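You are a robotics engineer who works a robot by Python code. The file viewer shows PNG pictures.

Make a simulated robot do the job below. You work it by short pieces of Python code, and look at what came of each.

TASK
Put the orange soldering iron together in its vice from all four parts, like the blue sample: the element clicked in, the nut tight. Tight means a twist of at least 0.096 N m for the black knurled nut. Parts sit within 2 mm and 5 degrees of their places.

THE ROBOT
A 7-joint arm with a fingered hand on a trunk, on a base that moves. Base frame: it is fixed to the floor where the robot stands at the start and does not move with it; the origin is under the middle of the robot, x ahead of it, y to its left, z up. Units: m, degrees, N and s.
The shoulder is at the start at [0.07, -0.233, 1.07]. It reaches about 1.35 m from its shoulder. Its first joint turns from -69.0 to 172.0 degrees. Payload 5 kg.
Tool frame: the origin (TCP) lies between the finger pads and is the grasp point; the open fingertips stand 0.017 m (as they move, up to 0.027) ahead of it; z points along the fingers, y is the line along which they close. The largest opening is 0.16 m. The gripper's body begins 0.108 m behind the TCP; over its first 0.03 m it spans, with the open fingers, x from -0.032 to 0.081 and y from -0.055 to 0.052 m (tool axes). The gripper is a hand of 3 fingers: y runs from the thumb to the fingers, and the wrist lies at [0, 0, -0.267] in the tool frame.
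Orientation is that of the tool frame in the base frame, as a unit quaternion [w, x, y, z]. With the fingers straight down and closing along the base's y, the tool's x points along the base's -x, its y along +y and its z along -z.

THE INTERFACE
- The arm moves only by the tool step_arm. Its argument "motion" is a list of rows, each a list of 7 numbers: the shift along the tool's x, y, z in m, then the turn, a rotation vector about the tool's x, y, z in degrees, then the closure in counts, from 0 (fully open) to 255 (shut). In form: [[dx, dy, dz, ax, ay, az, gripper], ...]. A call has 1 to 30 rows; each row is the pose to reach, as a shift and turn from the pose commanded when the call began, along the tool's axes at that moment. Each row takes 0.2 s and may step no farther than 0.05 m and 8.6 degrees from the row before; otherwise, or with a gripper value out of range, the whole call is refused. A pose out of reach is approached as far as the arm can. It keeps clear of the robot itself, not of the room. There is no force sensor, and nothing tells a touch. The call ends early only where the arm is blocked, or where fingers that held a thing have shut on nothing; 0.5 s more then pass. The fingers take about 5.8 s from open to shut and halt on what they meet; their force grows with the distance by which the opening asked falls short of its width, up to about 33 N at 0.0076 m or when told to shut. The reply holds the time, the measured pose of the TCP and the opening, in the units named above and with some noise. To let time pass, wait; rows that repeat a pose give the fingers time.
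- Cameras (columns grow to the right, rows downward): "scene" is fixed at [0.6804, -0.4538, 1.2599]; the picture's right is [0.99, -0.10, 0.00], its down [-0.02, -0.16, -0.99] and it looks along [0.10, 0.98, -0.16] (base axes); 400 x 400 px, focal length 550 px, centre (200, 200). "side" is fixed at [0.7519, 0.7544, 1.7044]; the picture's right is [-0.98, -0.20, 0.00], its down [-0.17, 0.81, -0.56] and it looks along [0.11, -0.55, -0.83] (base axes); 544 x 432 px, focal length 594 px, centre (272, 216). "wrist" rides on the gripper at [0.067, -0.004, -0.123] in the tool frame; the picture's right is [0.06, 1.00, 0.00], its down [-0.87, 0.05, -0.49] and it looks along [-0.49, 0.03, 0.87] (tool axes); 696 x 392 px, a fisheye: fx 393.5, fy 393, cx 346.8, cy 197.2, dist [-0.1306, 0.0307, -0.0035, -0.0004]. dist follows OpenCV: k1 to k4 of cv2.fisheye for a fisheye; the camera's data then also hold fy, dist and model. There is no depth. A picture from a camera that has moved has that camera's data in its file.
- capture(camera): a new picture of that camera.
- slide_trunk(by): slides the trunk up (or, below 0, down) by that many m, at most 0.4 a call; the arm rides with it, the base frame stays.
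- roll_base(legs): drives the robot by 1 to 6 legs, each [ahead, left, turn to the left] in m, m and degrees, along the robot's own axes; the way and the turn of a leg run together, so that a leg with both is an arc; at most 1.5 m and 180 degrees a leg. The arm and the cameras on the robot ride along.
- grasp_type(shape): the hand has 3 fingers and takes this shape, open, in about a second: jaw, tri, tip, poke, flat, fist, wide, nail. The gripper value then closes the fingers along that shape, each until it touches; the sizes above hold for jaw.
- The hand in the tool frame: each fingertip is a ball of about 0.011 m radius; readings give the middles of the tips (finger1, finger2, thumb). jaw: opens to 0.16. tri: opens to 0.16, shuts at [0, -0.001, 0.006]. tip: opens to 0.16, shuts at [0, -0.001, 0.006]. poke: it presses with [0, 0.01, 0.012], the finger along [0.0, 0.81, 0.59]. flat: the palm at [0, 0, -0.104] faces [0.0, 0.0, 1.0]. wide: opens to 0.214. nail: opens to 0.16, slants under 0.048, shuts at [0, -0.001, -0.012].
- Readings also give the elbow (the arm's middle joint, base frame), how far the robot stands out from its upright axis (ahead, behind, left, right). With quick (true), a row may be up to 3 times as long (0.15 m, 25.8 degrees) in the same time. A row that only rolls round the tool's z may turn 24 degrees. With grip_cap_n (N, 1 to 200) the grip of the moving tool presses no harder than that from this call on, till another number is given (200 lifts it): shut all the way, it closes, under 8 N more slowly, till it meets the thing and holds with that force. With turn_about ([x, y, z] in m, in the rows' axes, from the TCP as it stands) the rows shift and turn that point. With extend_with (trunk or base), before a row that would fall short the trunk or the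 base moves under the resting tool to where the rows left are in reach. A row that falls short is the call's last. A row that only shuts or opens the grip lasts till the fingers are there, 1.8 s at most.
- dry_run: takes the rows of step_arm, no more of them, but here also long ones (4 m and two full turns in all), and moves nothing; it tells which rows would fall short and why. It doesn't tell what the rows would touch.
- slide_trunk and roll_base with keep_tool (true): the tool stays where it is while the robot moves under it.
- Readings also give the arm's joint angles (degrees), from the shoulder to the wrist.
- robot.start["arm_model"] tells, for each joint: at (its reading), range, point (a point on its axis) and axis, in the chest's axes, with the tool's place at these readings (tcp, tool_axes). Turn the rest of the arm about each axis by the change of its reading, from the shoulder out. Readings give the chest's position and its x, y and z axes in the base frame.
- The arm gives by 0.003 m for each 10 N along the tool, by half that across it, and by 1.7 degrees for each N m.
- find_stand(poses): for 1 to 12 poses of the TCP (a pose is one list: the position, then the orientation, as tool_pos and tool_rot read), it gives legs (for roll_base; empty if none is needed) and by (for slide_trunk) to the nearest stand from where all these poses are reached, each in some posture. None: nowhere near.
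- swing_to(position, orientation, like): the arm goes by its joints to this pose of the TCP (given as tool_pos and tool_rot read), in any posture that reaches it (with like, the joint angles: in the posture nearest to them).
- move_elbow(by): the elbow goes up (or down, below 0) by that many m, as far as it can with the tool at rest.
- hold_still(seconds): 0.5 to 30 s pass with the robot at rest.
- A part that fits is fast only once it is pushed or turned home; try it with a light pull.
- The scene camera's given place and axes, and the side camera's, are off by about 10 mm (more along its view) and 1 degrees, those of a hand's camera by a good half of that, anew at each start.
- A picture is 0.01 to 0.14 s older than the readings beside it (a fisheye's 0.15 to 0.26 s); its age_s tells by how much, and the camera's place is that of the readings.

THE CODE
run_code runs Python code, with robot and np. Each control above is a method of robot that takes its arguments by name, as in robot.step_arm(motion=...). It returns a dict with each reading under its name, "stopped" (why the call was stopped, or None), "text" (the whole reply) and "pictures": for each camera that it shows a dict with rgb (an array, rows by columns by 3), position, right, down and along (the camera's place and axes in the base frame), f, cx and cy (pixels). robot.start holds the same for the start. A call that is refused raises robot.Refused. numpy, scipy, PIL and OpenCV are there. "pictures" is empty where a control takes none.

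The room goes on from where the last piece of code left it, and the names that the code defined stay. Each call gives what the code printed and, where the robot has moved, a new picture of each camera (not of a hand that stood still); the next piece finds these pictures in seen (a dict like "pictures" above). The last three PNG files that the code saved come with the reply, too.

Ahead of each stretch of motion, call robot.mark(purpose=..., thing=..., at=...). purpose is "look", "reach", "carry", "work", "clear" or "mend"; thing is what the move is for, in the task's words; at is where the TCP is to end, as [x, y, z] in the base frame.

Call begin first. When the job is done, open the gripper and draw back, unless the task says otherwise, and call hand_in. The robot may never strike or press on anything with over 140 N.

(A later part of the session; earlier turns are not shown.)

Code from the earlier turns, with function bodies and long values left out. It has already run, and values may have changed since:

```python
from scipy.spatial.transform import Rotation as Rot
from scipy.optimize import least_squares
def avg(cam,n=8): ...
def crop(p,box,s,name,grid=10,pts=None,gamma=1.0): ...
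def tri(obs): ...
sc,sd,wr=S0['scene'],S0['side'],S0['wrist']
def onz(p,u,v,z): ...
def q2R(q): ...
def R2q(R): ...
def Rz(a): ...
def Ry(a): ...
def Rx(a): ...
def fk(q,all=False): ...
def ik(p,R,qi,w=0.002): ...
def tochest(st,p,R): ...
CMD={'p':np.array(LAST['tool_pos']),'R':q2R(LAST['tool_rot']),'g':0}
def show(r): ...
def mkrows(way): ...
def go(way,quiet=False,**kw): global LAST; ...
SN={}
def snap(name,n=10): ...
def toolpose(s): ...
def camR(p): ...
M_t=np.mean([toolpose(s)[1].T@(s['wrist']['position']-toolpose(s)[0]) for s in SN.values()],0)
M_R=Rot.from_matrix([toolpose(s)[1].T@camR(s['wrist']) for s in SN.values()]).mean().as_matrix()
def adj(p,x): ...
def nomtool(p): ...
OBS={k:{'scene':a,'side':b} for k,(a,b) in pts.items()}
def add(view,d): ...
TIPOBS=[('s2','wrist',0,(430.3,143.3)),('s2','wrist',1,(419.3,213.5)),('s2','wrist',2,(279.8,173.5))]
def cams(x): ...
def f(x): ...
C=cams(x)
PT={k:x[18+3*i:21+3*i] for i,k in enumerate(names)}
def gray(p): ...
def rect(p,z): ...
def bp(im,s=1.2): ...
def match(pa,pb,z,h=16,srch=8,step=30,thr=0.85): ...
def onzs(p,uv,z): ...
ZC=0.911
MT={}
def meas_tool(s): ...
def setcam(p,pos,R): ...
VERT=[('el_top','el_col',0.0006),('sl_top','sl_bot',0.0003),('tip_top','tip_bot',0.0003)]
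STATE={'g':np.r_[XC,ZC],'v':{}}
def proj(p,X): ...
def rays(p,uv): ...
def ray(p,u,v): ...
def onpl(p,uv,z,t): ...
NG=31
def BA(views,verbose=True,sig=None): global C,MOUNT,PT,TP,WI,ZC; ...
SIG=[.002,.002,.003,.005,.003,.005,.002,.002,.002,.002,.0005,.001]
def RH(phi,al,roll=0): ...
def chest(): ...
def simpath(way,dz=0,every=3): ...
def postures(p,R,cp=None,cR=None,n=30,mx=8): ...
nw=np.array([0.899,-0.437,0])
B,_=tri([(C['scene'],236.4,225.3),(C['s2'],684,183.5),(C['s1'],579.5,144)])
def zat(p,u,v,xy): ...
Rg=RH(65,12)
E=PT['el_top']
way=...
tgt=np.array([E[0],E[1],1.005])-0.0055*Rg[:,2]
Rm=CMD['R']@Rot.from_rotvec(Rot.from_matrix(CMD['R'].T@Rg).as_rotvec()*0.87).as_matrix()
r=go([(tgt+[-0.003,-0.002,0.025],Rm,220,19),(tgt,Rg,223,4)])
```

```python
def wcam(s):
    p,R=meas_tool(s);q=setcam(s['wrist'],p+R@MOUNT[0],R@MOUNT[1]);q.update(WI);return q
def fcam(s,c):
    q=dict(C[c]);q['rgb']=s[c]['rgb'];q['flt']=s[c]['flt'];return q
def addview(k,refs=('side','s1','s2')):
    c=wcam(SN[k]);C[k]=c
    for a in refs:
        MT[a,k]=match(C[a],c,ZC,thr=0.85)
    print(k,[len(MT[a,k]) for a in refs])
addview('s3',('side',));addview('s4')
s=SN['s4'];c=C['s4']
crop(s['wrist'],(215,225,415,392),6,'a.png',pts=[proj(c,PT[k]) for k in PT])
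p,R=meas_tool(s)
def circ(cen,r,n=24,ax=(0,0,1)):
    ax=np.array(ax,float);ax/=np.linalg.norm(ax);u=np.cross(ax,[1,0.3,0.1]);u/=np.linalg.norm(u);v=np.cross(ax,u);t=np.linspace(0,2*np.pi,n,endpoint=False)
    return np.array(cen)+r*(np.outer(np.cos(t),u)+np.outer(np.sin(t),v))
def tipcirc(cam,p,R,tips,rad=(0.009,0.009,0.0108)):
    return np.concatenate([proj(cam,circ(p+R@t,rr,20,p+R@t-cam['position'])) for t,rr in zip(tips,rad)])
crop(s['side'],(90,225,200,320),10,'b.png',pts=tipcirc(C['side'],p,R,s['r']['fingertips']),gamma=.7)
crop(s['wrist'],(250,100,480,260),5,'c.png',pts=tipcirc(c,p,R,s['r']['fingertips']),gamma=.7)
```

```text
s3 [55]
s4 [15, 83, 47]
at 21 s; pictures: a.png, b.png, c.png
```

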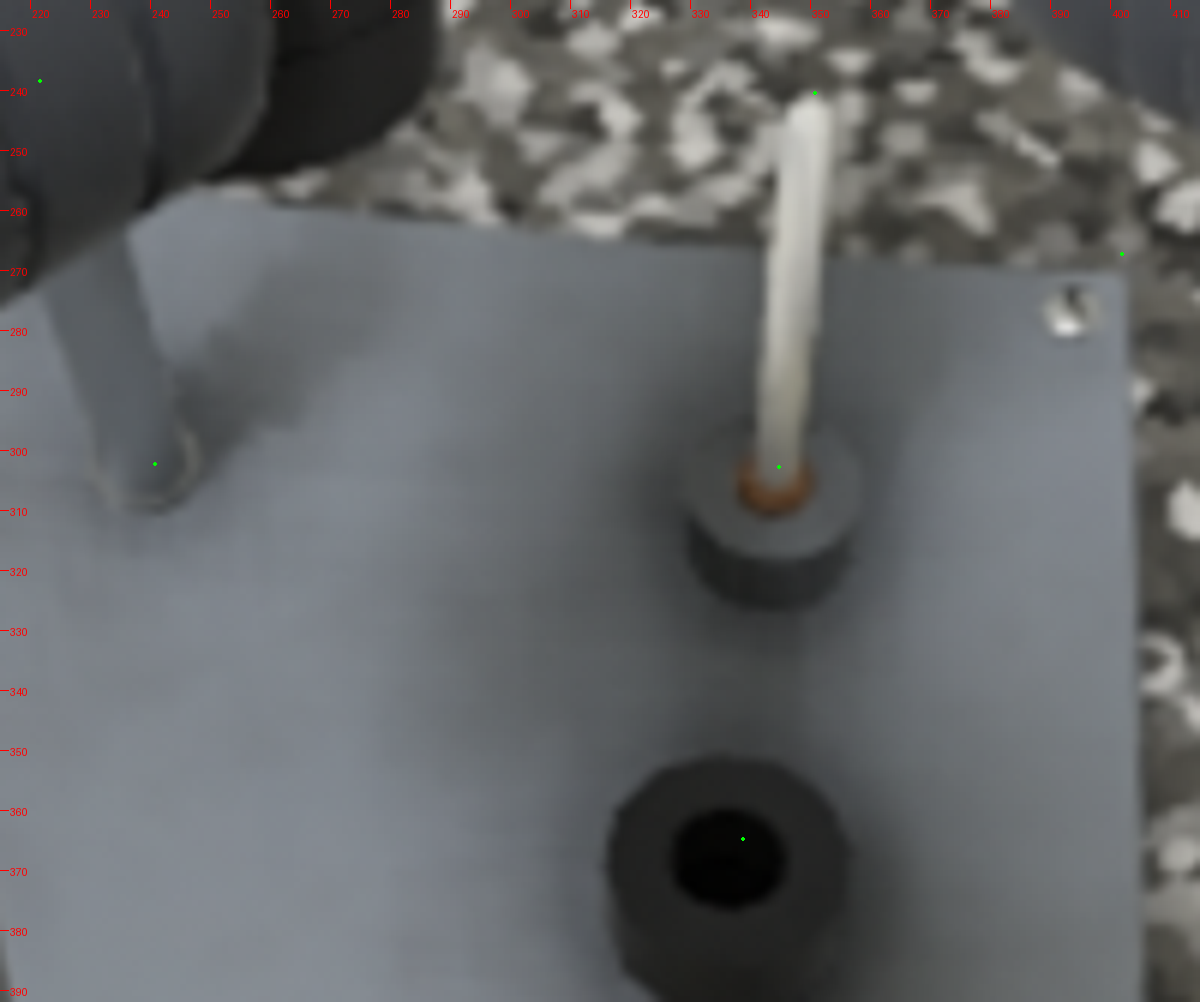

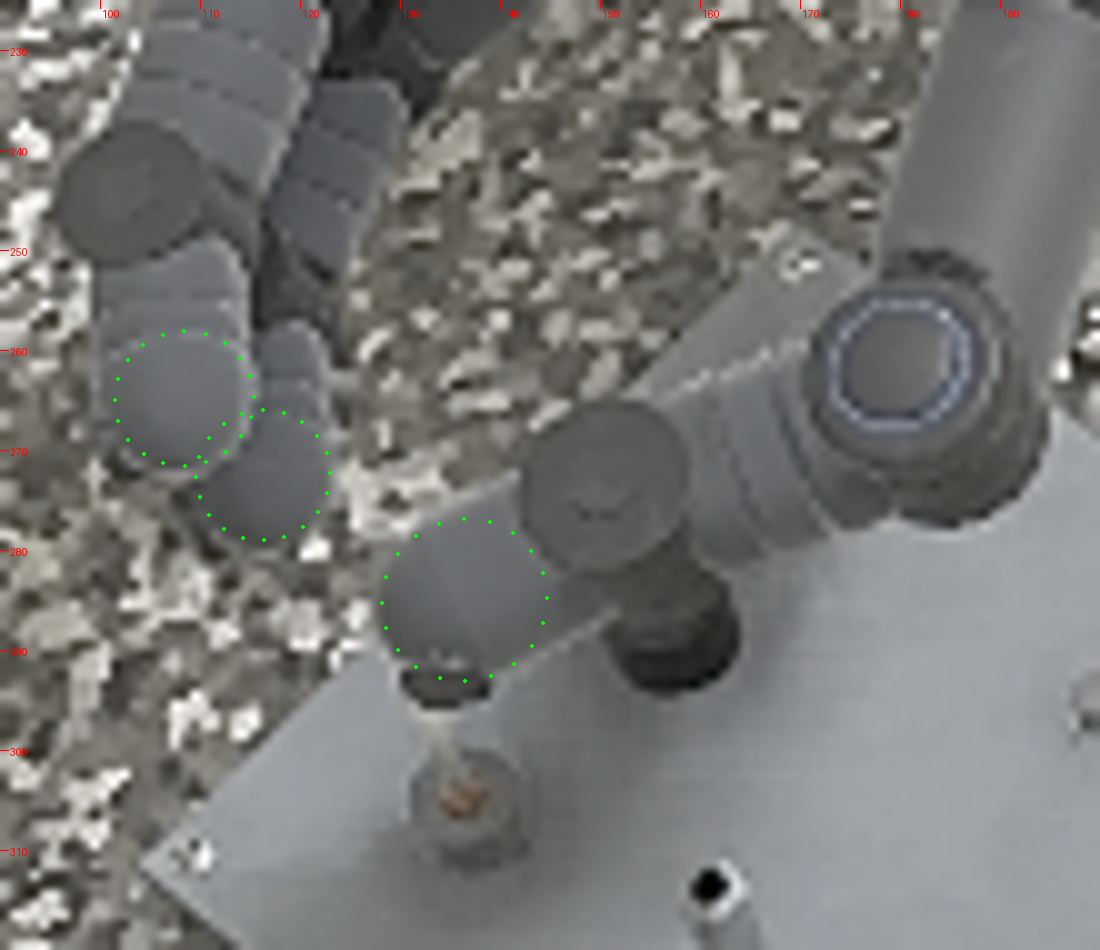

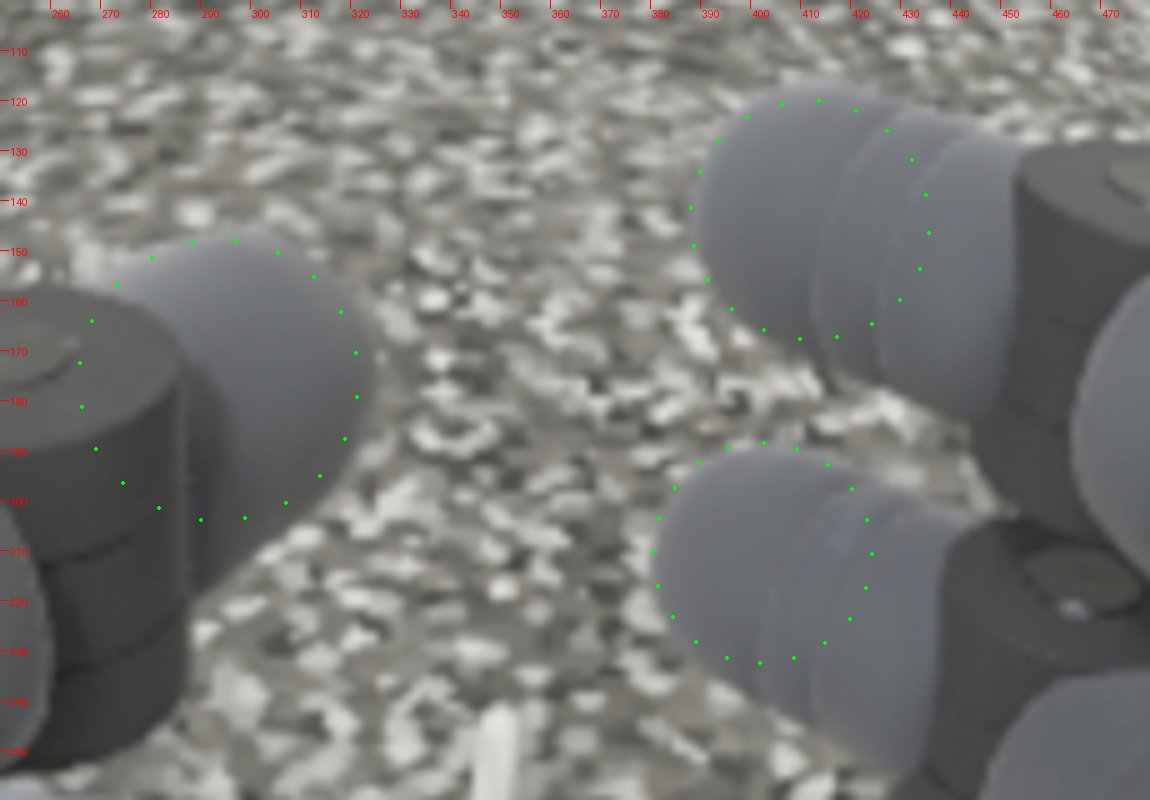

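```python
add('s4',{'el_top':(349.8,244.3),'el_col':(344.3,304.0),'nut_top':(336.3,368.0),'sl_bot':(239.7,302.8),'c3':(402.7,270.2)})
TIPOBS+= [('s4','wrist',0,(413.3,141.8)),('s4','wrist',1,(404,212)),('s4','wrist',2,(296.3,174.8)),('s4','side',0,(108.2,265.4)),('s4','side',1,(116.2,272.6)),('s4','side',2,(136.3,284.6))]
V=['s0','s1','s2','s3','s4'];BA(V,True,SIG)
p,R=TP['s4']
for nme,a,b in [('dist',(150.4,273.3),(251,173)),('mid',(180,261.3),(139,219))]:
    X,e=tri([(C['side'],*a),(C['s4'],*b)]);print(nme,R.T@(X-p),e,'horiz dist to sleeve',np.linalg.norm((X-PT['sl_top'])[:2]))
print('el in tool if lowered',[R.T@(PT[k]-p+[0,0,0.055]) for k in ('el_top','el_col','sl_top','tip_top','nut_top')])
```

```text
cost 179.97604115314306 ZC 0.9020544847720412 extra [ 0.0008  0.0033 -0.0008 -0.0013  0.0003 -0.0022 -0.0042  0.0018  0.0011  0.0033  0.0001 -0.0008] [np.float64(0.9045), np.float64(0.9047), np.float64(0.906), np.float64(0.906)]
[[ 0.0044  0.0062 -0.0288  0.001  -0.0237 -0.0018]
 [ 0.0093  0.0009 -0.0071  0.0091 -0.0141 -0.0019]
 [-0.0015  0.0012 -0.0033 -0.0055 -0.0053 -0.0004]]
{('side', 's1'): (91, 0.051), ('side', 's2'): (54, 0.041), ('s1', 's2'): (118, 0.05), ('side', 's0'): (33, 0.131), ('s1', 'scene'): (46, 0.213), ('side', 's3'): (55, 0.033), ('side', 's4'): (15, 0.058), ('s1', 's4'): (83, 0.075), ('s2', 's4'): (47, 0.071), ('s2', 'wrist', 0): array([1.6, 3.2]), ('s2', 'wrist', 1): array([-1.4,  0.3]), ('s2', 'wrist', 2): array([-1.8, -1.4]), ('s4', 'wrist', 0): array([-1.1,  2.2]), ('s4', 'wrist', 1): array([-1.5, -0.7]), ('s4', 'wrist', 2): array([-3.5,  1.4]), ('s4', 'side', 0): array([-0.7, -0.7]), ('s4', 'side', 1): array([-0.8, -0.3]), ('s4', 'side', 2): array([-0.4, -0.1])}
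sd [0.3644 0.3239 0.7838 1.3658 1.6566 2.9396 0.7367 1.3911 1.8614 2.9453 5.0072 2.1788 1.8313 0.8281 0.3961 0.1601 0.8483 0.3021 0.5466]
s0 [-6.2903 -7.1018  0.6723  0.9965  0.5424 -2.3648]
s1 [ 0.4244  0.4228 -0.6855 -1.1701  1.4676 -0.254 ]
s2 [-0.1918 -0.8765  0.015   1.319   0.6515 -0.7961]
s3 [-1.1608 -0.0103  1.1183  0.7697 -0.2071 -1.3176]
s4 [ 0.5542  0.2216 -0.2028 -3.931  -1.7218 16.0514]
el_top [1.029  0.4148 0.969 ] [('scene', [0.1, 0.8]), ('side', [0.1, 0.0]), ('s0', [0.8, 0.6]), ('s1', [-0.2, 0.5]), ('s2', [0.1, -0.1]), ('s4', [-0.1, 0.0])]
el_col [1.029  0.415  0.9172] [('scene', [0.0, 0.1]), ('side', [-0.1, -0.2]), ('s0', [0.2, 0.7]), ('s1', [0.2, 0.4]), ('s2', [-0.1, 0.8]), ('s4', [-0.5, 1.1])]
sl_top [0.974  0.4417 0.9629] [('scene', [-0.1, -0.1]), ('side', [-0.1, 0.4]), ('s1', [0.0, 0.1]), ('s2', [-0.2, 0.1])]
sl_bot [0.9743 0.442  0.9059] [('scene', [-0.0, -0.1]), ('side', [0.6, -0.0]), ('s0', [0.0, 0.2]), ('s4', [-0.0, 0.1])]
tip_top [0.9984 0.3506 0.9489] [('scene', [0.2, -0.0]), ('side', [-0.3, -0.1]), ('s2', [0.3, -0.3])]
tip_bot [0.9983 0.3508 0.906 ] [('scene', [0.2, -0.1]), ('side', [0.0, 0.1]), ('s0', [-0.1, 0.0]), ('s1', [-0.0, -0.0]), ('s2', [-0.1, 0.0])]
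nut_top [1.0097 0.3787 0.9216] [('scene', [0.1, 0.3]), ('side', [0.2, 0.1]), ('s0', [0.2, 0.7]), ('s1', [0.2, 0.5]), ('s2', [-0.1, 0.0]), ('s4', [-0.2, 0.2])]
peg [0.9431 0.3778 0.9112] [('scene', [0.2, -0.3]), ('side', [-0.2, 0.5]), ('s1', [-0.3, -0.4])]
handle [0.8712 0.463  1.0322] [('scene', [-0.1, 0.4]), ('side', [-0.4, 0.0]), ('s1', [0.2, 0.4]), ('s2', [0.1, -0.5])]
c1 [0.895  0.361  0.9045] [('scene', [-0.1, 0.5]), ('side', [0.1, -0.1]), ('s0', [0.3, 0.6]), ('s1', [0.1, -0.1])]
c2 [1.0147 0.3029 0.9047] [('scene', [-0.1, 0.4]), ('side', [0.4, -0.2]), ('s0', [0.2, 0.5]), ('s2', [0.1, 0.2])]
c3 [1.0763 0.4317 0.906 ] [('scene', [-0.1, -0.4]), ('side', [-0.2, 0.5]), ('s0', [1.0, -0.1]), ('s1', [-0.0, 0.5]), ('s2', [-1.1, 0.1]), ('s4', [-0.5, 0.4])]
c4 [0.957 0.489 0.906] [('scene', [0.7, -0.7]), ('side', [0.3, 0.5]), ('s0', [0.2, -0.0]), ('s1', [0.1, -0.1]), ('s2', [-0.3, -0.2])]
dist [ 0.0105 -0.0347 -0.0177] [array([-0.6, -0.1]), array([-2.2,  1.2])] horiz dist to sleeve 0.03278173266808192
mid [ 0.0129 -0.0597 -0.0521] [array([-0.6,  0.1]), array([-2.2,  1.5])] horiz dist to sleeve 0.05366954576047252
el in tool if lowered [array([ 0.0174,  0.0008, -0.0007]), array([-0.0331,  0.0007,  0.0106]), array([ 0.012 , -0.0603,  0.003 ]), array([-0.0173, -0.0013, -0.0658]), array([-0.0376, -0.0023, -0.0305])]
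at 21 s; pictures: none, as the robot has not moved
```

```python
import inspect
PRI=[.001]*3+[.005]*3
def BA(views,verbose=True,sig=None):
    global C,PT,ZC,TP,MOUNT,WI
    nv=len(views);nm=[k for k in OBS if k in PT];MTP={k:meas_tool(SN[k]) for k in views}
    def unpack(x):
        C={'scene':adj(sc,x[0:6]),'side':adj(sd,x[6:12])};TP={}
        C['scene'].update(f=sc['f']*(1+x[21]),k1=x[22]);C['side'].update(f=sd['f']*(1+x[23]),k1=x[24])
        WI=dict(f=wr['f']*(1+x[25]),fy=wr['fy']*(1+x[25]+x[29]),cx=wr['cx']+400*x[26],cy=wr['cy']+400*x[27],dist=wr['dist']+[x[28],x[30],0,0])
        mt=M_t+M_R@x[12:15];mR=M_R@Rot.from_rotvec(x[15:18]).as_matrix()
        for i,k in enumerate(views):
            e=x[NG+6*i:NG+6+6*i];p,R=MTP[k];p=p+e[:3];R=Rot.from_rotvec(e[3:]).as_matrix()@R;TP[k]=(p,R)
            C[k]=setcam(SN[k]['wrist'],p+R@mt,R@mR);C[k].update(WI)
        o=NG+6*nv
        return C,TP,{k:x[o+3*i:o+3*i+3] for i,k in enumerate(nm)},(mt,mR),WI
    def f(x,det=False):
        C,TP,P,_,_=unpack(x);res=[x[0:3]/[.012,.012,.025],x[3:6]/0.015,x[6:9]/[.012,.012,.025],x[9:12]/0.015,x[12:15]/0.006,x[15:18]/0.009,x[19:NG]/sig];D={}
        for i,k in enumerate(views):
            res.append(x[NG+6*i:NG+6+6*i]/([.005,.005,.001,.005,.005,.008] if k=='s0' else PRI))
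        for k in nm:
            for v,uv in OBS[k].items():
                if v in C: res.append((proj(C[v],P[k])-uv)/(0.8 if k[0]=='c' else 0.35))
        for a,b,s in VERT: res.append(((P[a]-P[b])[:2]+x[19:21]*(P[a]-P[b])[2])/s)
        for (a,b),m in MT.items():
            if a in C and b in C and len(m):
                e=(onpl(C[a],m[:,:2],x[18],x[19:21])-onpl(C[b],m[:,2:],x[18],x[19:21]))[:,:2];D[a,b]=(len(e),round(float(np.median(abs(e))*1000),3))
                res.append(e.ravel()/(0.0005 if b in('scene','s0') else 0.00015))
        for sn,c,i,uv in TIPOBS:
            p,R=TP[sn];e=proj(C[sn if c=='wrist' else c],p+R@SN[sn]['r']['fingertips'][i])-uv;res.append(e/(1.5 if c=='wrist' else 0.5));D[sn,c,i]=e.round(1).tolist()
        return D if det else np.concatenate(res)
    x0=np.r_[STATE['g'],np.concatenate([STATE['v'].get(k,np.zeros(6)) for k in views]),np.concatenate([PT[k] for k in nm])]
    x0[19:NG]=np.clip(x0[19:NG],-3*np.array(sig),3*np.array(sig))
    sol=least_squares(f,x0,x_scale='jac',loss='soft_l1',f_scale=1.5,max_nfev=25);x=sol.x
    STATE['g']=x[:NG]
    for i,k in enumerate(views): STATE['v'][k]=x[NG+6*i:NG+6+6*i]
    C,TP,P,MOUNT,WI=unpack(x);PT.update(P);ZC=x[18]
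    print('cost',sol.cost,'ZC',ZC,'extra',x[19:NG],[float(round(PT[k][2],4)) for k in('c1','c2','c3','c4')])
    if verbose:
        print(x[:18].reshape(3,6));print(f(x,True))
        print('sd',np.sqrt(np.diag(np.linalg.pinv(sol.jac.T@sol.jac)))[12:NG]*1000)
        for k in views: print(k,STATE['v'][k]*1000)
        for k in nm: print(k,PT[k],[(v,(proj(C[v],PT[k])-uv).round(1).tolist()) for v,uv in OBS[k].items() if v in C])
SIG=[1e-5,1e-5,.003,.005,.003,.005,.003,.003,.003,.003,.0005,.001]
BA(V,True,SIG)
def locate(k,refs=('side','s1','s2','s4')):
    s=SN[k];c=wcam(s);c0=c
    for it in range(2):
        X=[];U=[]
        for a in refs:
            m=match(C[a],c,ZC,thr=0.85,srch=12 if it==0 else 3,step=30 if it==0 else 20)
            if len(m): X.append(onzs(C[a],m[:,:2],ZC));U.append(m[:,2:])
        X=np.concatenate(X);U=np.concatenate(U)
        f=lambda x:np.r_[((proj(adj(c0,x),X)-U)/0.1).ravel(),x[:3]/0.003,x[3:]/0.02]
        so=least_squares(f,np.zeros(6),loss='soft_l1',x_scale='jac');c=adj(c0,so.x)
    C[k]=c;R=camR(c)@MOUNT[1].T;p=c['position']-R@MOUNT[0];TP[k]=(p,R);pm,Rm=meas_tool(s)
    print(k,'n',len(X),'med px',round(np.median(abs(so.fun[:-6]))*0.1,3),'tool',p,'vis-read mm',((p-pm)*1000).round(2),Rot.from_matrix(R@Rm.T).as_rotvec(degrees=True).round(2),'vis-cmd',((p-s['cmd']['p'])*1000).round(2),Rot.from_matrix(R@s['cmd']['R'].T).as_rotvec(degrees=True).round(2))
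    return p,R
def look(k,n=10):
    snap(k,n);return locate(k)
def w2c(k,p,R=None):
    # world target -> command, using the offset seen in view k
    pv,Rv=TP[k];cm=SN[k]['cmd']
    return np.array(p)+cm['p']-pv,(None if R is None else cm['R']@Rv.T@R)
p,R=TP['s4'];zg=ZC+0.047
s_=(zg-PT['el_col'][2])/(PT['el_top'][2]-PT['el_col'][2]);G=PT['el_col']+(PT['el_top']-PT['el_col'])*s_
tgt=G-R@[0,-0.0002,0.005];tgt[2]=zg
print(p,tgt,R)
```

```text
cost 226.88611804305282 ZC 0.9037052140413411 extra [ 0.      0.     -0.0008 -0.0013  0.0003 -0.0027 -0.005   0.0019  0.0011  0.0043 -0.0002 -0.0014] [0.9063, 0.9066, 0.9074, 0.9073]
[[ 0.0021  0.0031 -0.0184 -0.0026 -0.0189 -0.0005]
 [ 0.0048  0.0042  0.      0.0123 -0.0103  0.0012]
 [-0.0008  0.0016 -0.0017 -0.0032 -0.0092  0.0017]]
{('side', 's1'): (91, 0.052), ('side', 's2'): (54, 0.042), ('s1', 's2'): (118, 0.048), ('side', 's0'): (33, 0.107), ('s1', 'scene'): (46, 0.196), ('side', 's3'): (55, 0.034), ('side', 's4'): (15, 0.051), ('s1', 's4'): (83, 0.069), ('s2', 's4'): (47, 0.071), ('s2', 'wrist', 0): [2.2, 2.4], ('s2', 'wrist', 1): [-0.7, 0.4], ('s2', 'wrist', 2): [-2.7, -1.5], ('s4', 'wrist', 0): [-0.8, 1.5], ('s4', 'wrist', 1): [-1.0, -0.7], ('s4', 'wrist', 2): [-4.3, 1.3], ('s4', 'side', 0): [-0.9, -0.7], ('s4', 'side', 1): [-0.9, -0.3], ('s4', 'side', 2): [-0.4, 0.2]}
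sd [0.4985 0.4443 0.9028 2.4197 2.7867 3.6372 1.1622 0.01   0.01   2.8282 4.9475 1.9405 1.5016 0.7049 0.3219 0.1267 0.736  0.2656 0.4689]
s0 [-2.8818 -2.404   0.6222  0.7759  0.4078 -2.6426]
s1 [ 1.8734  1.5401 -2.3852 -1.6214  1.1872 -1.1602]
s2 [-0.2061 -0.9537 -0.3186  1.0278  1.447  -1.6946]
s3 [-1.201  -0.125   0.7904  0.6522  0.4604 -2.1964]
s4 [  0.1036  -0.0394   0.3492 -11.3666  -3.8296   9.6006]
el_top [1.0285 0.4142 0.9699] [('scene', [0.1, 0.7]), ('side', [0.1, 0.0]), ('s0', [0.8, 0.6]), ('s1', [-0.2, 0.5]), ('s2', [0.1, -0.1]), ('s4', [-0.1, 0.0])]
el_col [1.0285 0.4142 0.9186] [('scene', [0.0, 0.1]), ('side', [-0.1, -0.2]), ('s0', [0.2, 0.7]), ('s1', [0.2, 0.4]), ('s2', [-0.1, 0.8]), ('s4', [-0.5, 1.1])]
sl_top [0.9743 0.441  0.9639] [('scene', [-0.0, -0.1]), ('side', [-0.1, 0.4]), ('s1', [0.0, 0.1]), ('s2', [-0.1, 0.1])]
sl_bot [0.9745 0.4412 0.9074] [('scene', [-0.0, -0.1]), ('side', [0.6, -0.0]), ('s0', [0.0, 0.2]), ('s4', [-0.0, 0.1])]
tip_top [0.9979 0.3508 0.9503] [('scene', [0.2, -0.0]), ('side', [-0.3, -0.1]), ('s2', [0.2, -0.3])]
tip_bot [0.9978 0.3508 0.9078] [('scene', [0.2, -0.1]), ('side', [0.0, 0.1]), ('s0', [-0.0, 0.0]), ('s1', [-0.0, -0.0]), ('s2', [-0.1, 0.0])]
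nut_top [1.0092 0.3784 0.9231] [('scene', [0.1, 0.2]), ('side', [0.2, 0.1]), ('s0', [0.2, 0.7]), ('s1', [0.2, 0.6]), ('s2', [-0.1, 0.1]), ('s4', [-0.2, 0.2])]
peg [0.9433 0.3778 0.9129] [('scene', [0.3, -0.3]), ('side', [-0.2, 0.5]), ('s1', [-0.3, -0.4])]
handle [0.8727 0.4628 1.0324] [('scene', [-0.0, 0.4]), ('side', [-0.5, 0.0]), ('s1', [0.2, 0.4]), ('s2', [0.1, -0.5])]
c1 [0.8956 0.3614 0.9063] [('scene', [-0.0, 0.5]), ('side', [0.1, -0.1]), ('s0', [0.3, 0.5]), ('s1', [0.1, -0.1])]
c2 [1.0138 0.3033 0.9066] [('scene', [-0.0, 0.4]), ('side', [0.4, -0.2]), ('s0', [0.2, 0.5]), ('s2', [0.1, 0.1])]
c3 [1.0754 0.4305 0.9074] [('scene', [-0.1, -0.4]), ('side', [-0.2, 0.5]), ('s0', [1.0, -0.1]), ('s1', [-0.0, 0.5]), ('s2', [-1.1, 0.1]), ('s4', [-0.5, 0.4])]
c4 [0.9576 0.4877 0.9073] [('scene', [0.7, -0.7]), ('side', [0.3, 0.5]), ('s0', [0.2, -0.0]), ('s1', [0.1, -0.1]), ('s2', [-0.3, -0.2])]
[1.0266 0.4121 1.0073] [1.0267 0.4097 0.9507] [[ 0.0856  0.9124  0.4004]
 [ 0.2022 -0.4094  0.8897]
 [ 0.9756  0.0048 -0.2195]]
at 21 s; pictures: none, as the robot has not moved
```

```python
pc,_=w2c('s4',tgt)
robot.mark(purpose='reach',thing='element',at=tgt.tolist())
r=go([(pc+[0,0,0.03],None,228,3),(pc,None,234,5)])
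p,R=look('s5')
print([R.T@(PT[k]-p)*1000 for k in ('el_top','el_col')],R.T@(G-p)*1000)
s=SN['s5'];c=C['s5']
crop(s['wrist'],(270,100,460,290),5,'a.png',pts=np.r_[tipcirc(c,p,R,s['r']['fingertips']),[proj(c,PT[k]) for k in PT]],gamma=.7)
crop(s['side'],(100,260,190,340),10,'b.png',pts=np.r_[tipcirc(C['side'],p,R,s['r']['fingertips']),[proj(C['side'],PT[k]) for k in PT]],gamma=.7)
```

```text
t 22.5 stop None pos [1.027, 0.4095, 0.949] err mm [ 0.4  1.7 -0.5] roterr [-0.05  0.2   0.26] w 0.0133
  tips [[0.0149, 0.0176, 0.0068], [-0.0146, 0.0172, 0.0067], [0.0001, -0.0194, 0.0049]] q [51.4, 40.5, -98.6, 111.4, 22.7, -18.8, 142.4] elbow [0.9018, -0.3114, 1.1643] chest [0.3587, 0.1249, 1.4491]
s5 n 658 med px 0.04 tool [1.0262 0.4103 0.9508] vis-read mm [-1.07  0.02  0.97] [-0.17  0.21 -0.11] vis-cmd [-0.36  2.56  1.32] [-0.21  0.41  0.11]
[array([19.6164,  0.3152,  0.2844]), array([-30.4595,   0.5434,  11.2928])] [0.8529 0.4007 4.4093]
at 23 s; pictures: scene, wrist, side, a.png, b.png
```

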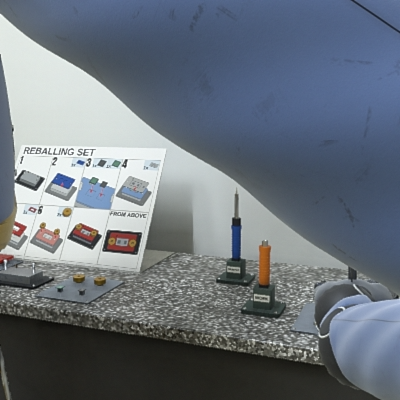

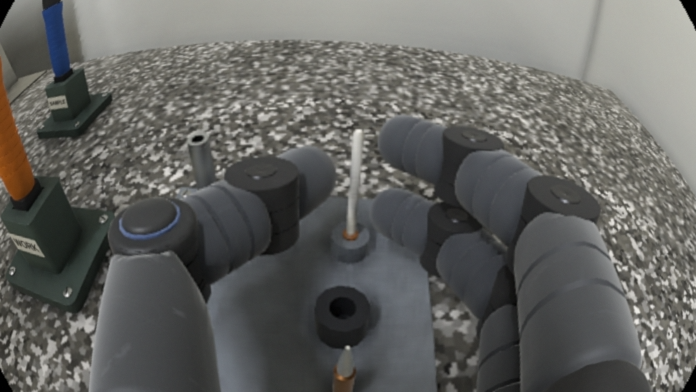

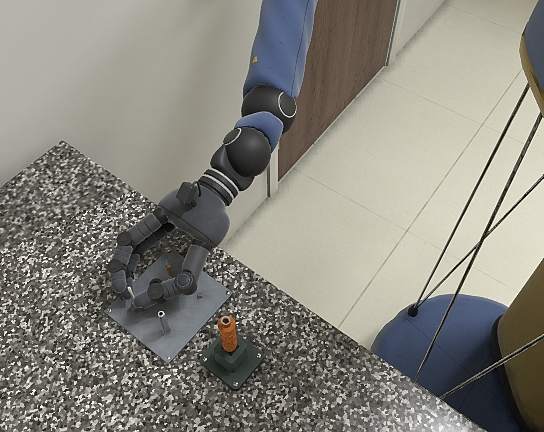

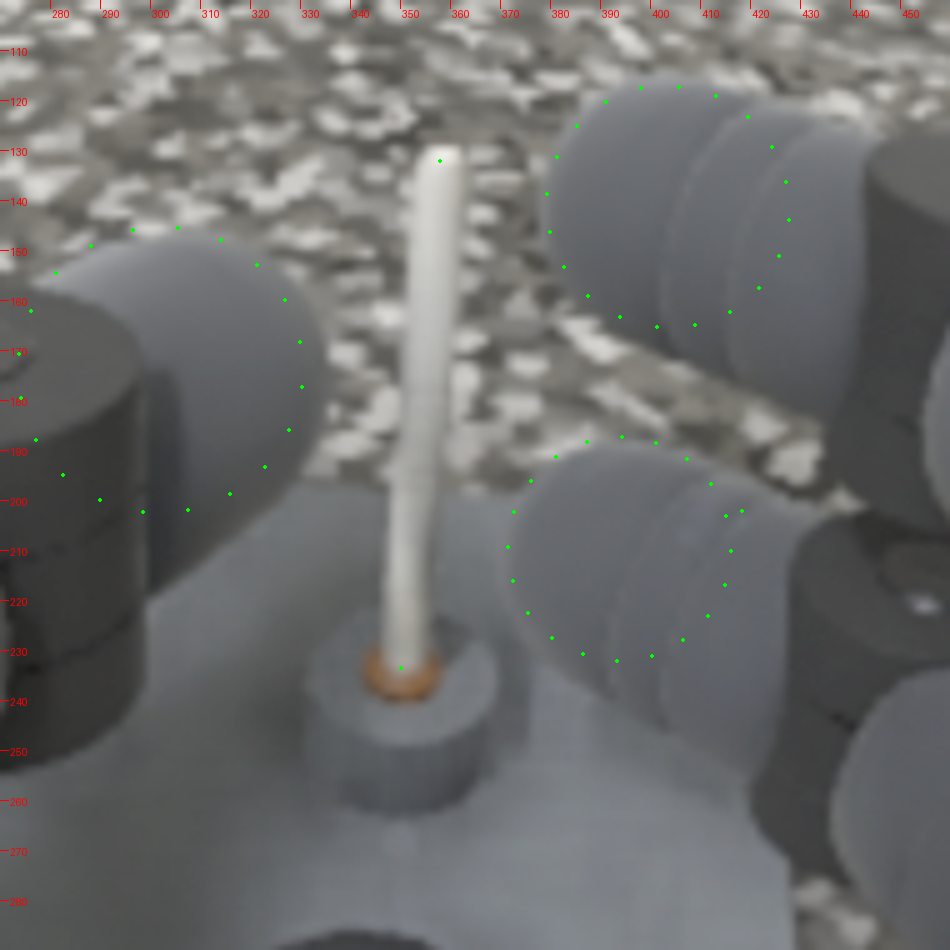

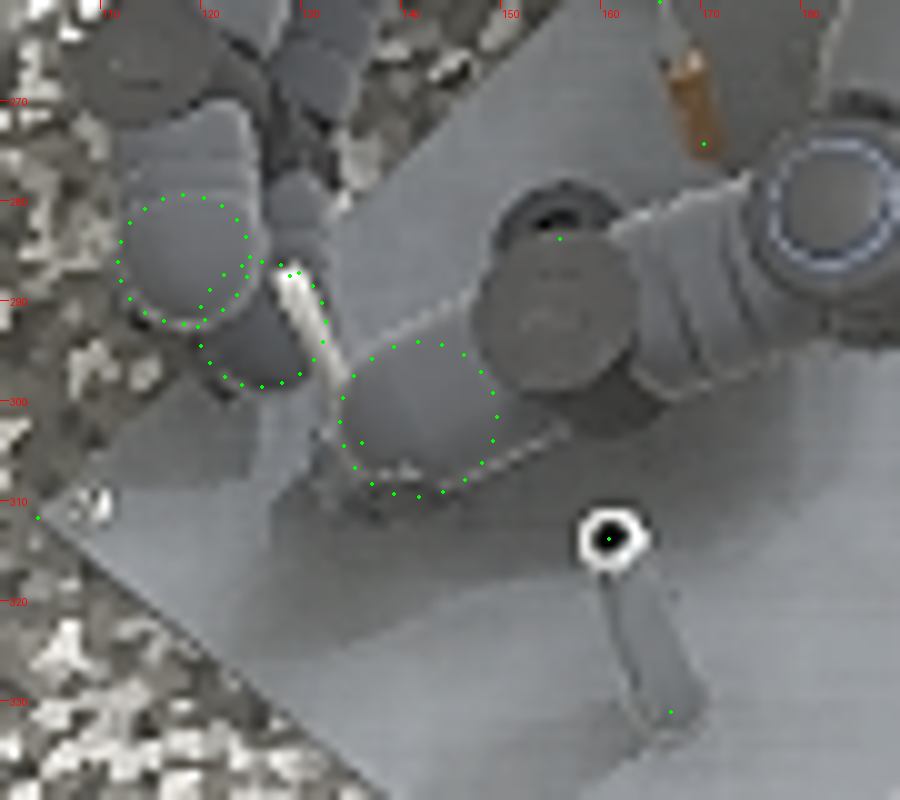

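```python
back=-0.0008*np.array([np.cos(np.radians(65)),np.sin(np.radians(65)),0])
r=go([(CMD['p']+back,None,None,1),(None,None,255,1),(None,None,255,2)],grip_cap_n=20)
print(r['text'])
p,R=look('s6')
print([R.T@(PT[k]-p)*1000 for k in ('el_top','el_col')],R.T@(G-p)*1000)
s=SN['s6'];c=C['s6']
crop(s['wrist'],(270,100,460,290),5,'a.png',pts=np.r_[tipcirc(c,p,R,s['r']['fingertips']),[proj(c,PT[k]) for k in PT]],gamma=.7)
crop(s['side'],(100,260,190,340),10,'b.png',pts=np.r_[[proj(C['side'],PT[k]) for k in PT]],gamma=.7)
```

```text
t 24.0 stop None pos [1.0276, 0.4087, 0.9486] err mm [ 1.3  1.7 -0.9] roterr [-0.18  0.23  0.24] w 0.0
  tips [[0.0154, 0.0094, 0.0066], [-0.0148, 0.0089, 0.0057], [-0.0002, -0.0113, 0.0036]] q [51.4, 40.6, -98.6, 111.4, 22.7, -18.8, 142.5] elbow [0.9029, -0.3158, 1.1669] chest [0.3586, 0.1247, 1.449]
time_s: 24.0
tool_pos: [1.0276, 0.4087, 0.9486]
tool_rot: [-0.339, 0.656, 0.419, 0.528]
width: 0.0
shape: tip
fingertips: [[0.0154, 0.0094, 0.0066], [-0.0148, 0.0089, 0.0057], [-0.0002, -0.0113, 0.0036]]
joint angles: [51.4, 40.6, -98.6, 111.4, 22.7, -18.8, 142.5]
elbow: [0.9029, -0.3158, 1.1669]
joints allow a turn about the tool's z of: [30.0, -330.0]
trunk travel left (down, up): [-0.84, 0.1]
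robot x, y, heading: [0.3477, 0.1258, 14.8]
stands out: [0.758, 0.28, 0.28, 0.659]
chest position: [0.3586, 0.1247, 1.449]
chest axes: [[0.9669, 0.2553, -0.0037], [-0.2553, 0.9669, 0.0037], [0.0046, -0.0027, 1.0]]
s6 n 673 med px 0.039 tool [1.0266 0.4087 0.949 ] vis-read mm [-0.3  -0.18 -0.63] [-0.14  0.16 -0.17] vis-cmd [ 0.33  1.66 -0.5 ] [-0.3   0.39  0.07]
[array([21.6721, -0.6816,  1.1636]), array([-28.3903,  -0.5019,  12.2335])] [ 2.9137 -0.6143  5.3115]
at 24 s; pictures: scene, wrist, side, a.png, b.png
```

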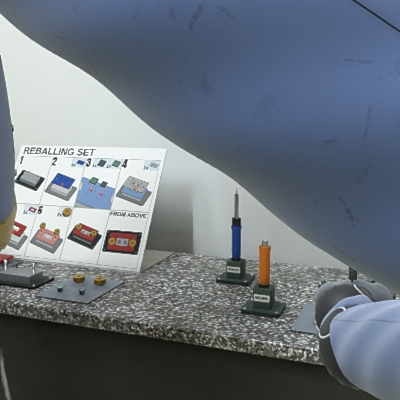

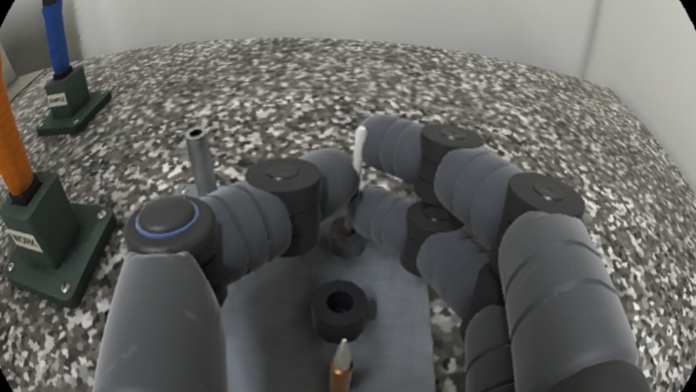

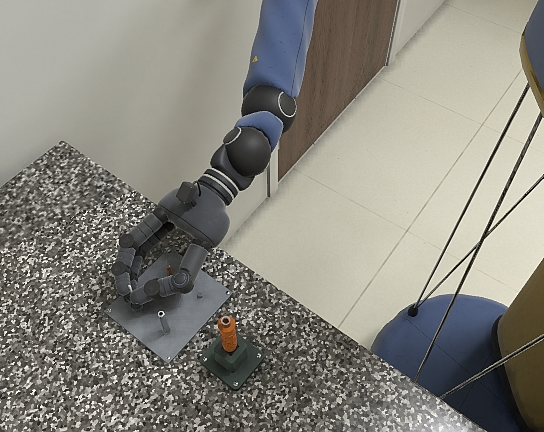

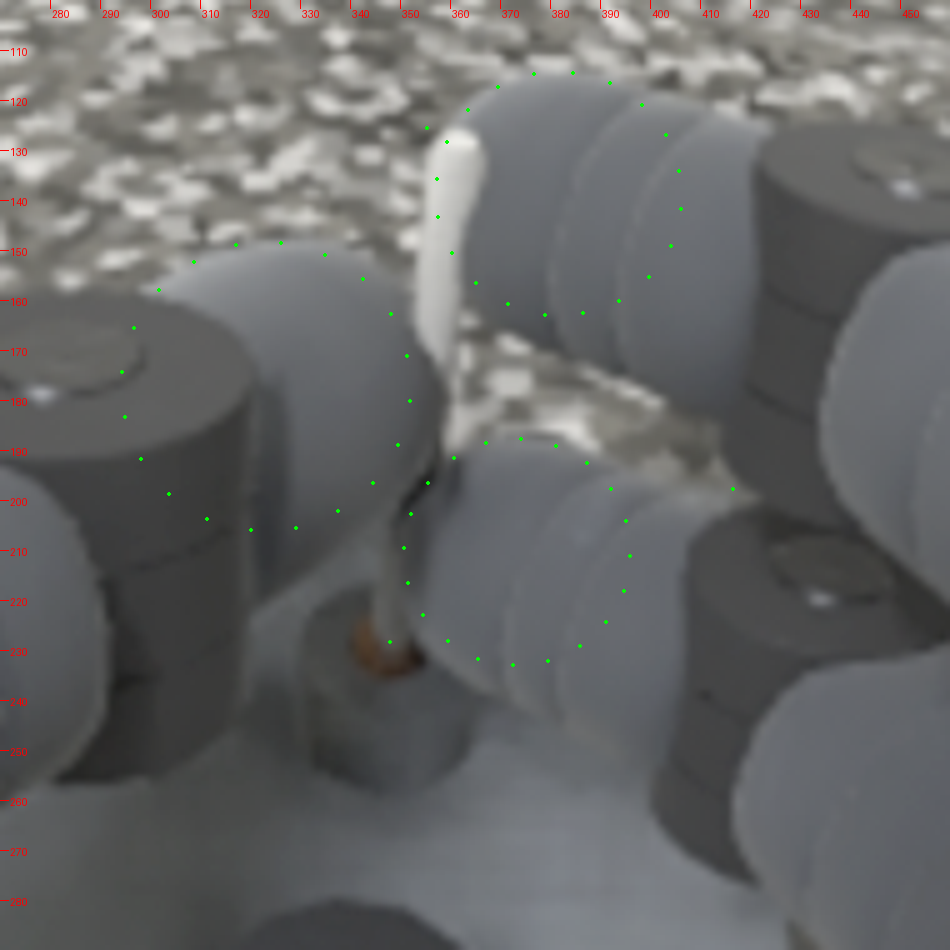

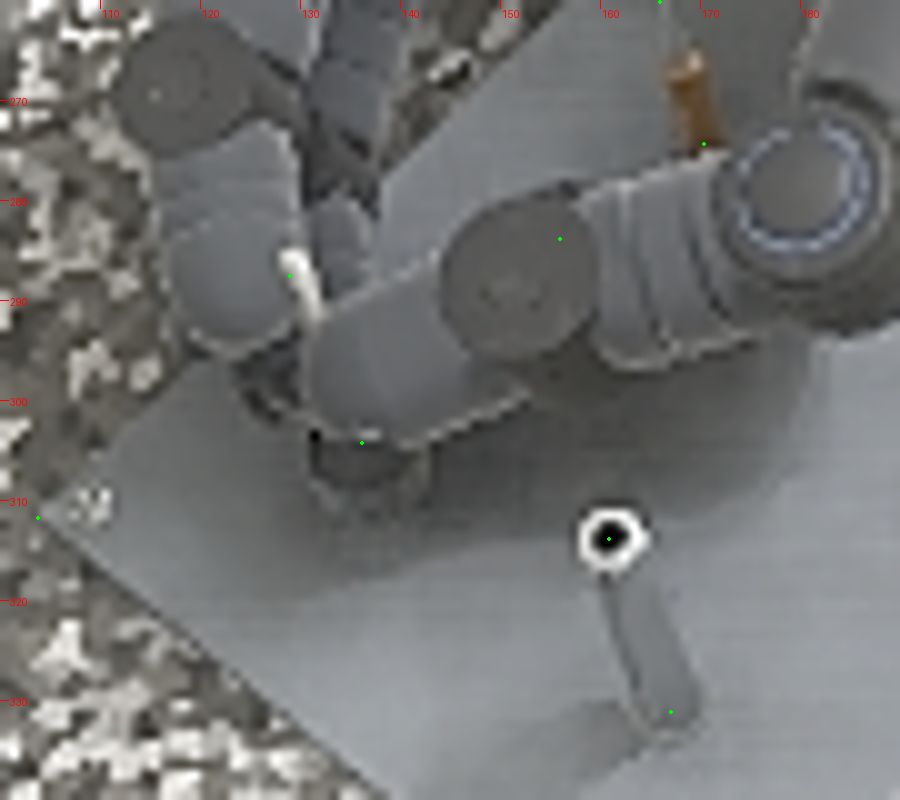

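```python
robot.mark(purpose='carry',thing='element',at=(CMD['p']+[0,0,0.04]).tolist())
r=go([(CMD['p']+[0,0,0.016],None,None,3),(CMD['p']+[0,0,0.04],None,None,2)])
p,R=look('s7')
s=SN['s7'];c=C['s7']
p6,R6=TP['s6'];ELT=[R6.T@(X-p6) for X in (PT['el_top'],PT['el_col'],PT['el_col']-[0,0,0.0115])]
crop(s['wrist'],(290,100,440,290),5,'a.png',pts=[proj(c,p+R@t) for t in ELT],gamma=.7)
u=proj(C['side'],p)
crop(s['side'],(u[0]-40,u[1]-35,u[0]+50,u[1]+45),10,'b.png',pts=[proj(C['side'],p+R@t) for t in ELT],gamma=.7)
```

```text
t 25.4 stop None pos [1.0272, 0.4077, 0.9904] err mm [0.9 0.7 0.9] roterr [-0.13  0.15  0.2 ] w 0.0
  tips [[0.0146, 0.0039, 0.0045], [-0.0147, 0.0081, 0.006], [0.0002, -0.0052, 0.0016]] q [54.0, 41.7, -98.2, 115.0, 21.0, -21.8, 144.0] elbow [0.9138, -0.3239, 1.1864] chest [0.3586, 0.1248, 1.4494]
s7 n 629 med px 0.039 tool [1.0256 0.4089 0.9839] vis-read mm [-1.26 -0.02 -7.15] [-0.13  0.16 -0.16] vis-cmd [-0.62  1.87 -5.61] [-0.25  0.36  0.05]
at 25 s; pictures: scene, wrist, side, a.png, b.png
```

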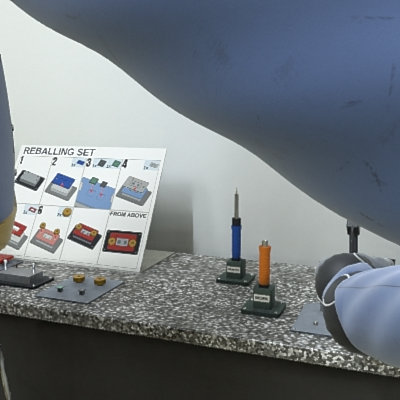

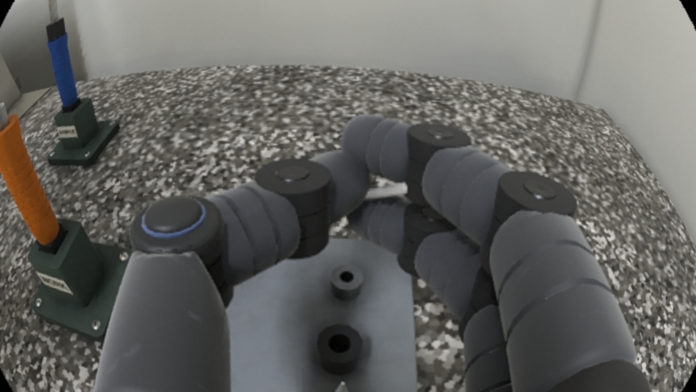

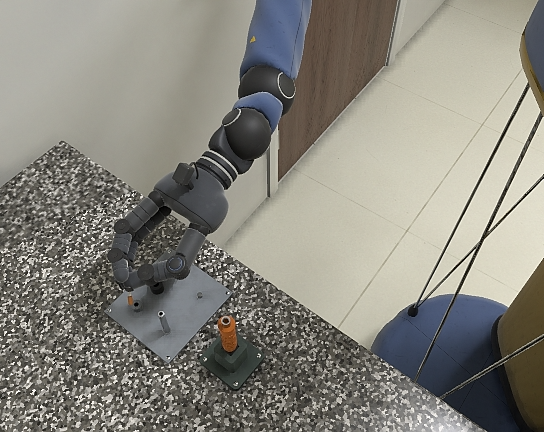

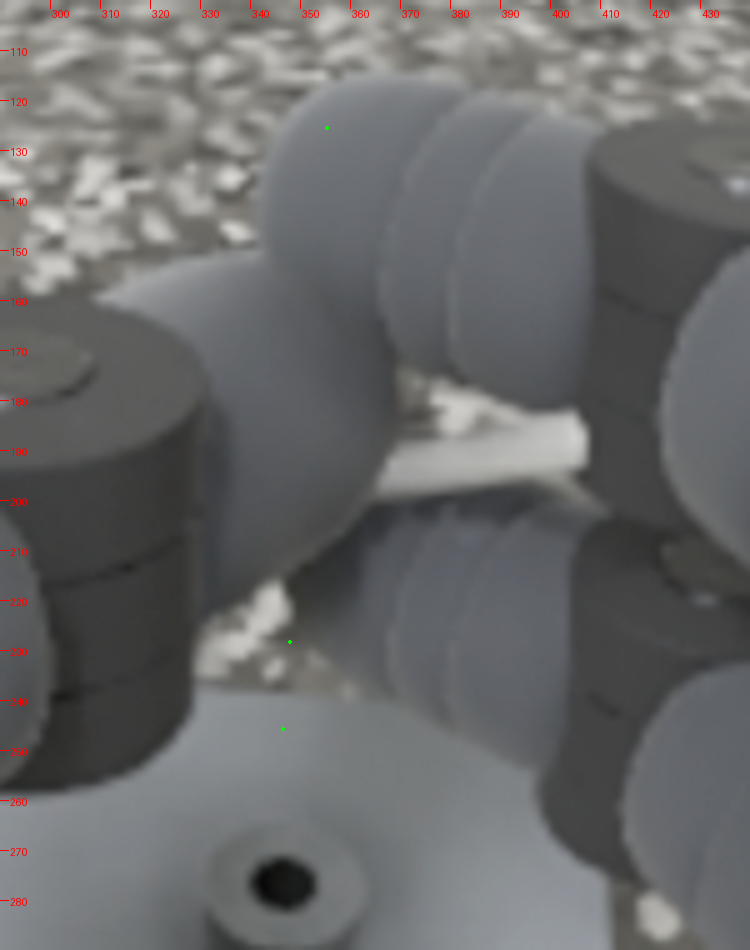

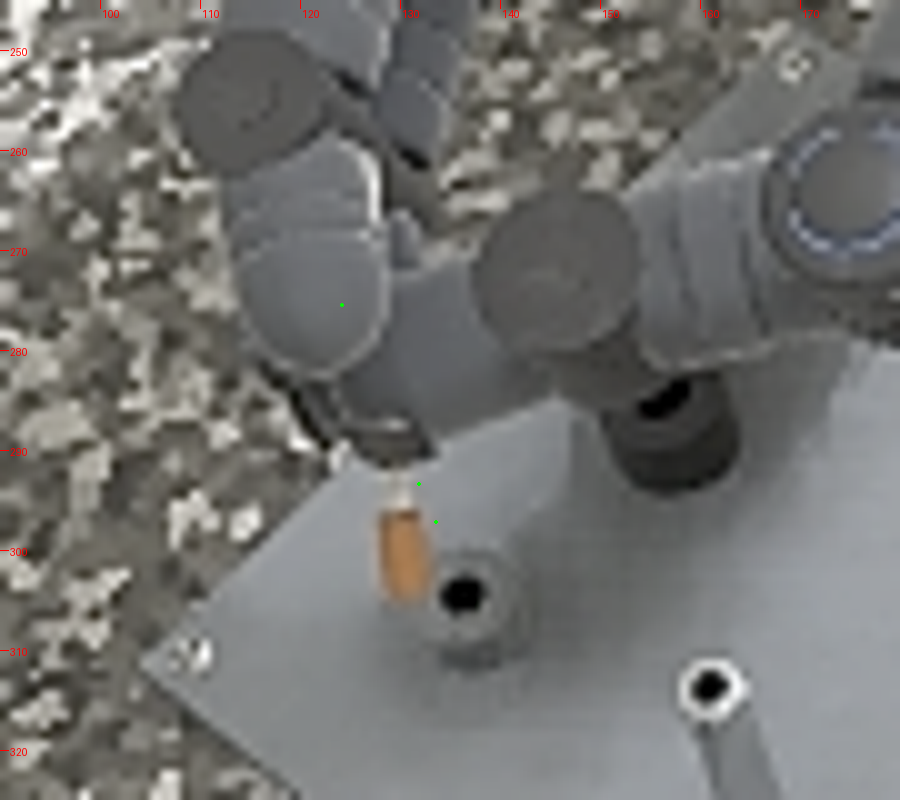

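```python
for cam in ['wrist','side']:
    r=robot.capture(camera=cam);print(r['taken'],r['pictures'][cam]['age_s'],r['pictures'][cam]['position'])
p,R=meas_tool(SN['s7']);s2=snap('s7b')
print(abs(gray(s2['side'])-gray(SN['s7']['side']))[250:320,100:170].max())
crop(s2['side'],(100,240,180,320),12,'b.png',pts=tipcirc(C['side'],p,R,s['r']['fingertips']),gamma=.7)
crop(s2['wrist'],(270,100,440,290),5,'a.png',gamma=.6,pts=tipcirc(wcam(s2),p,R,s['r']['fingertips']))
```

```text
0.231 [0.9781 0.3144 1.0827]
 0.035 [0.7519 0.7544 1.7044]
2.0
at 25 s; pictures: b.png, a.png
```

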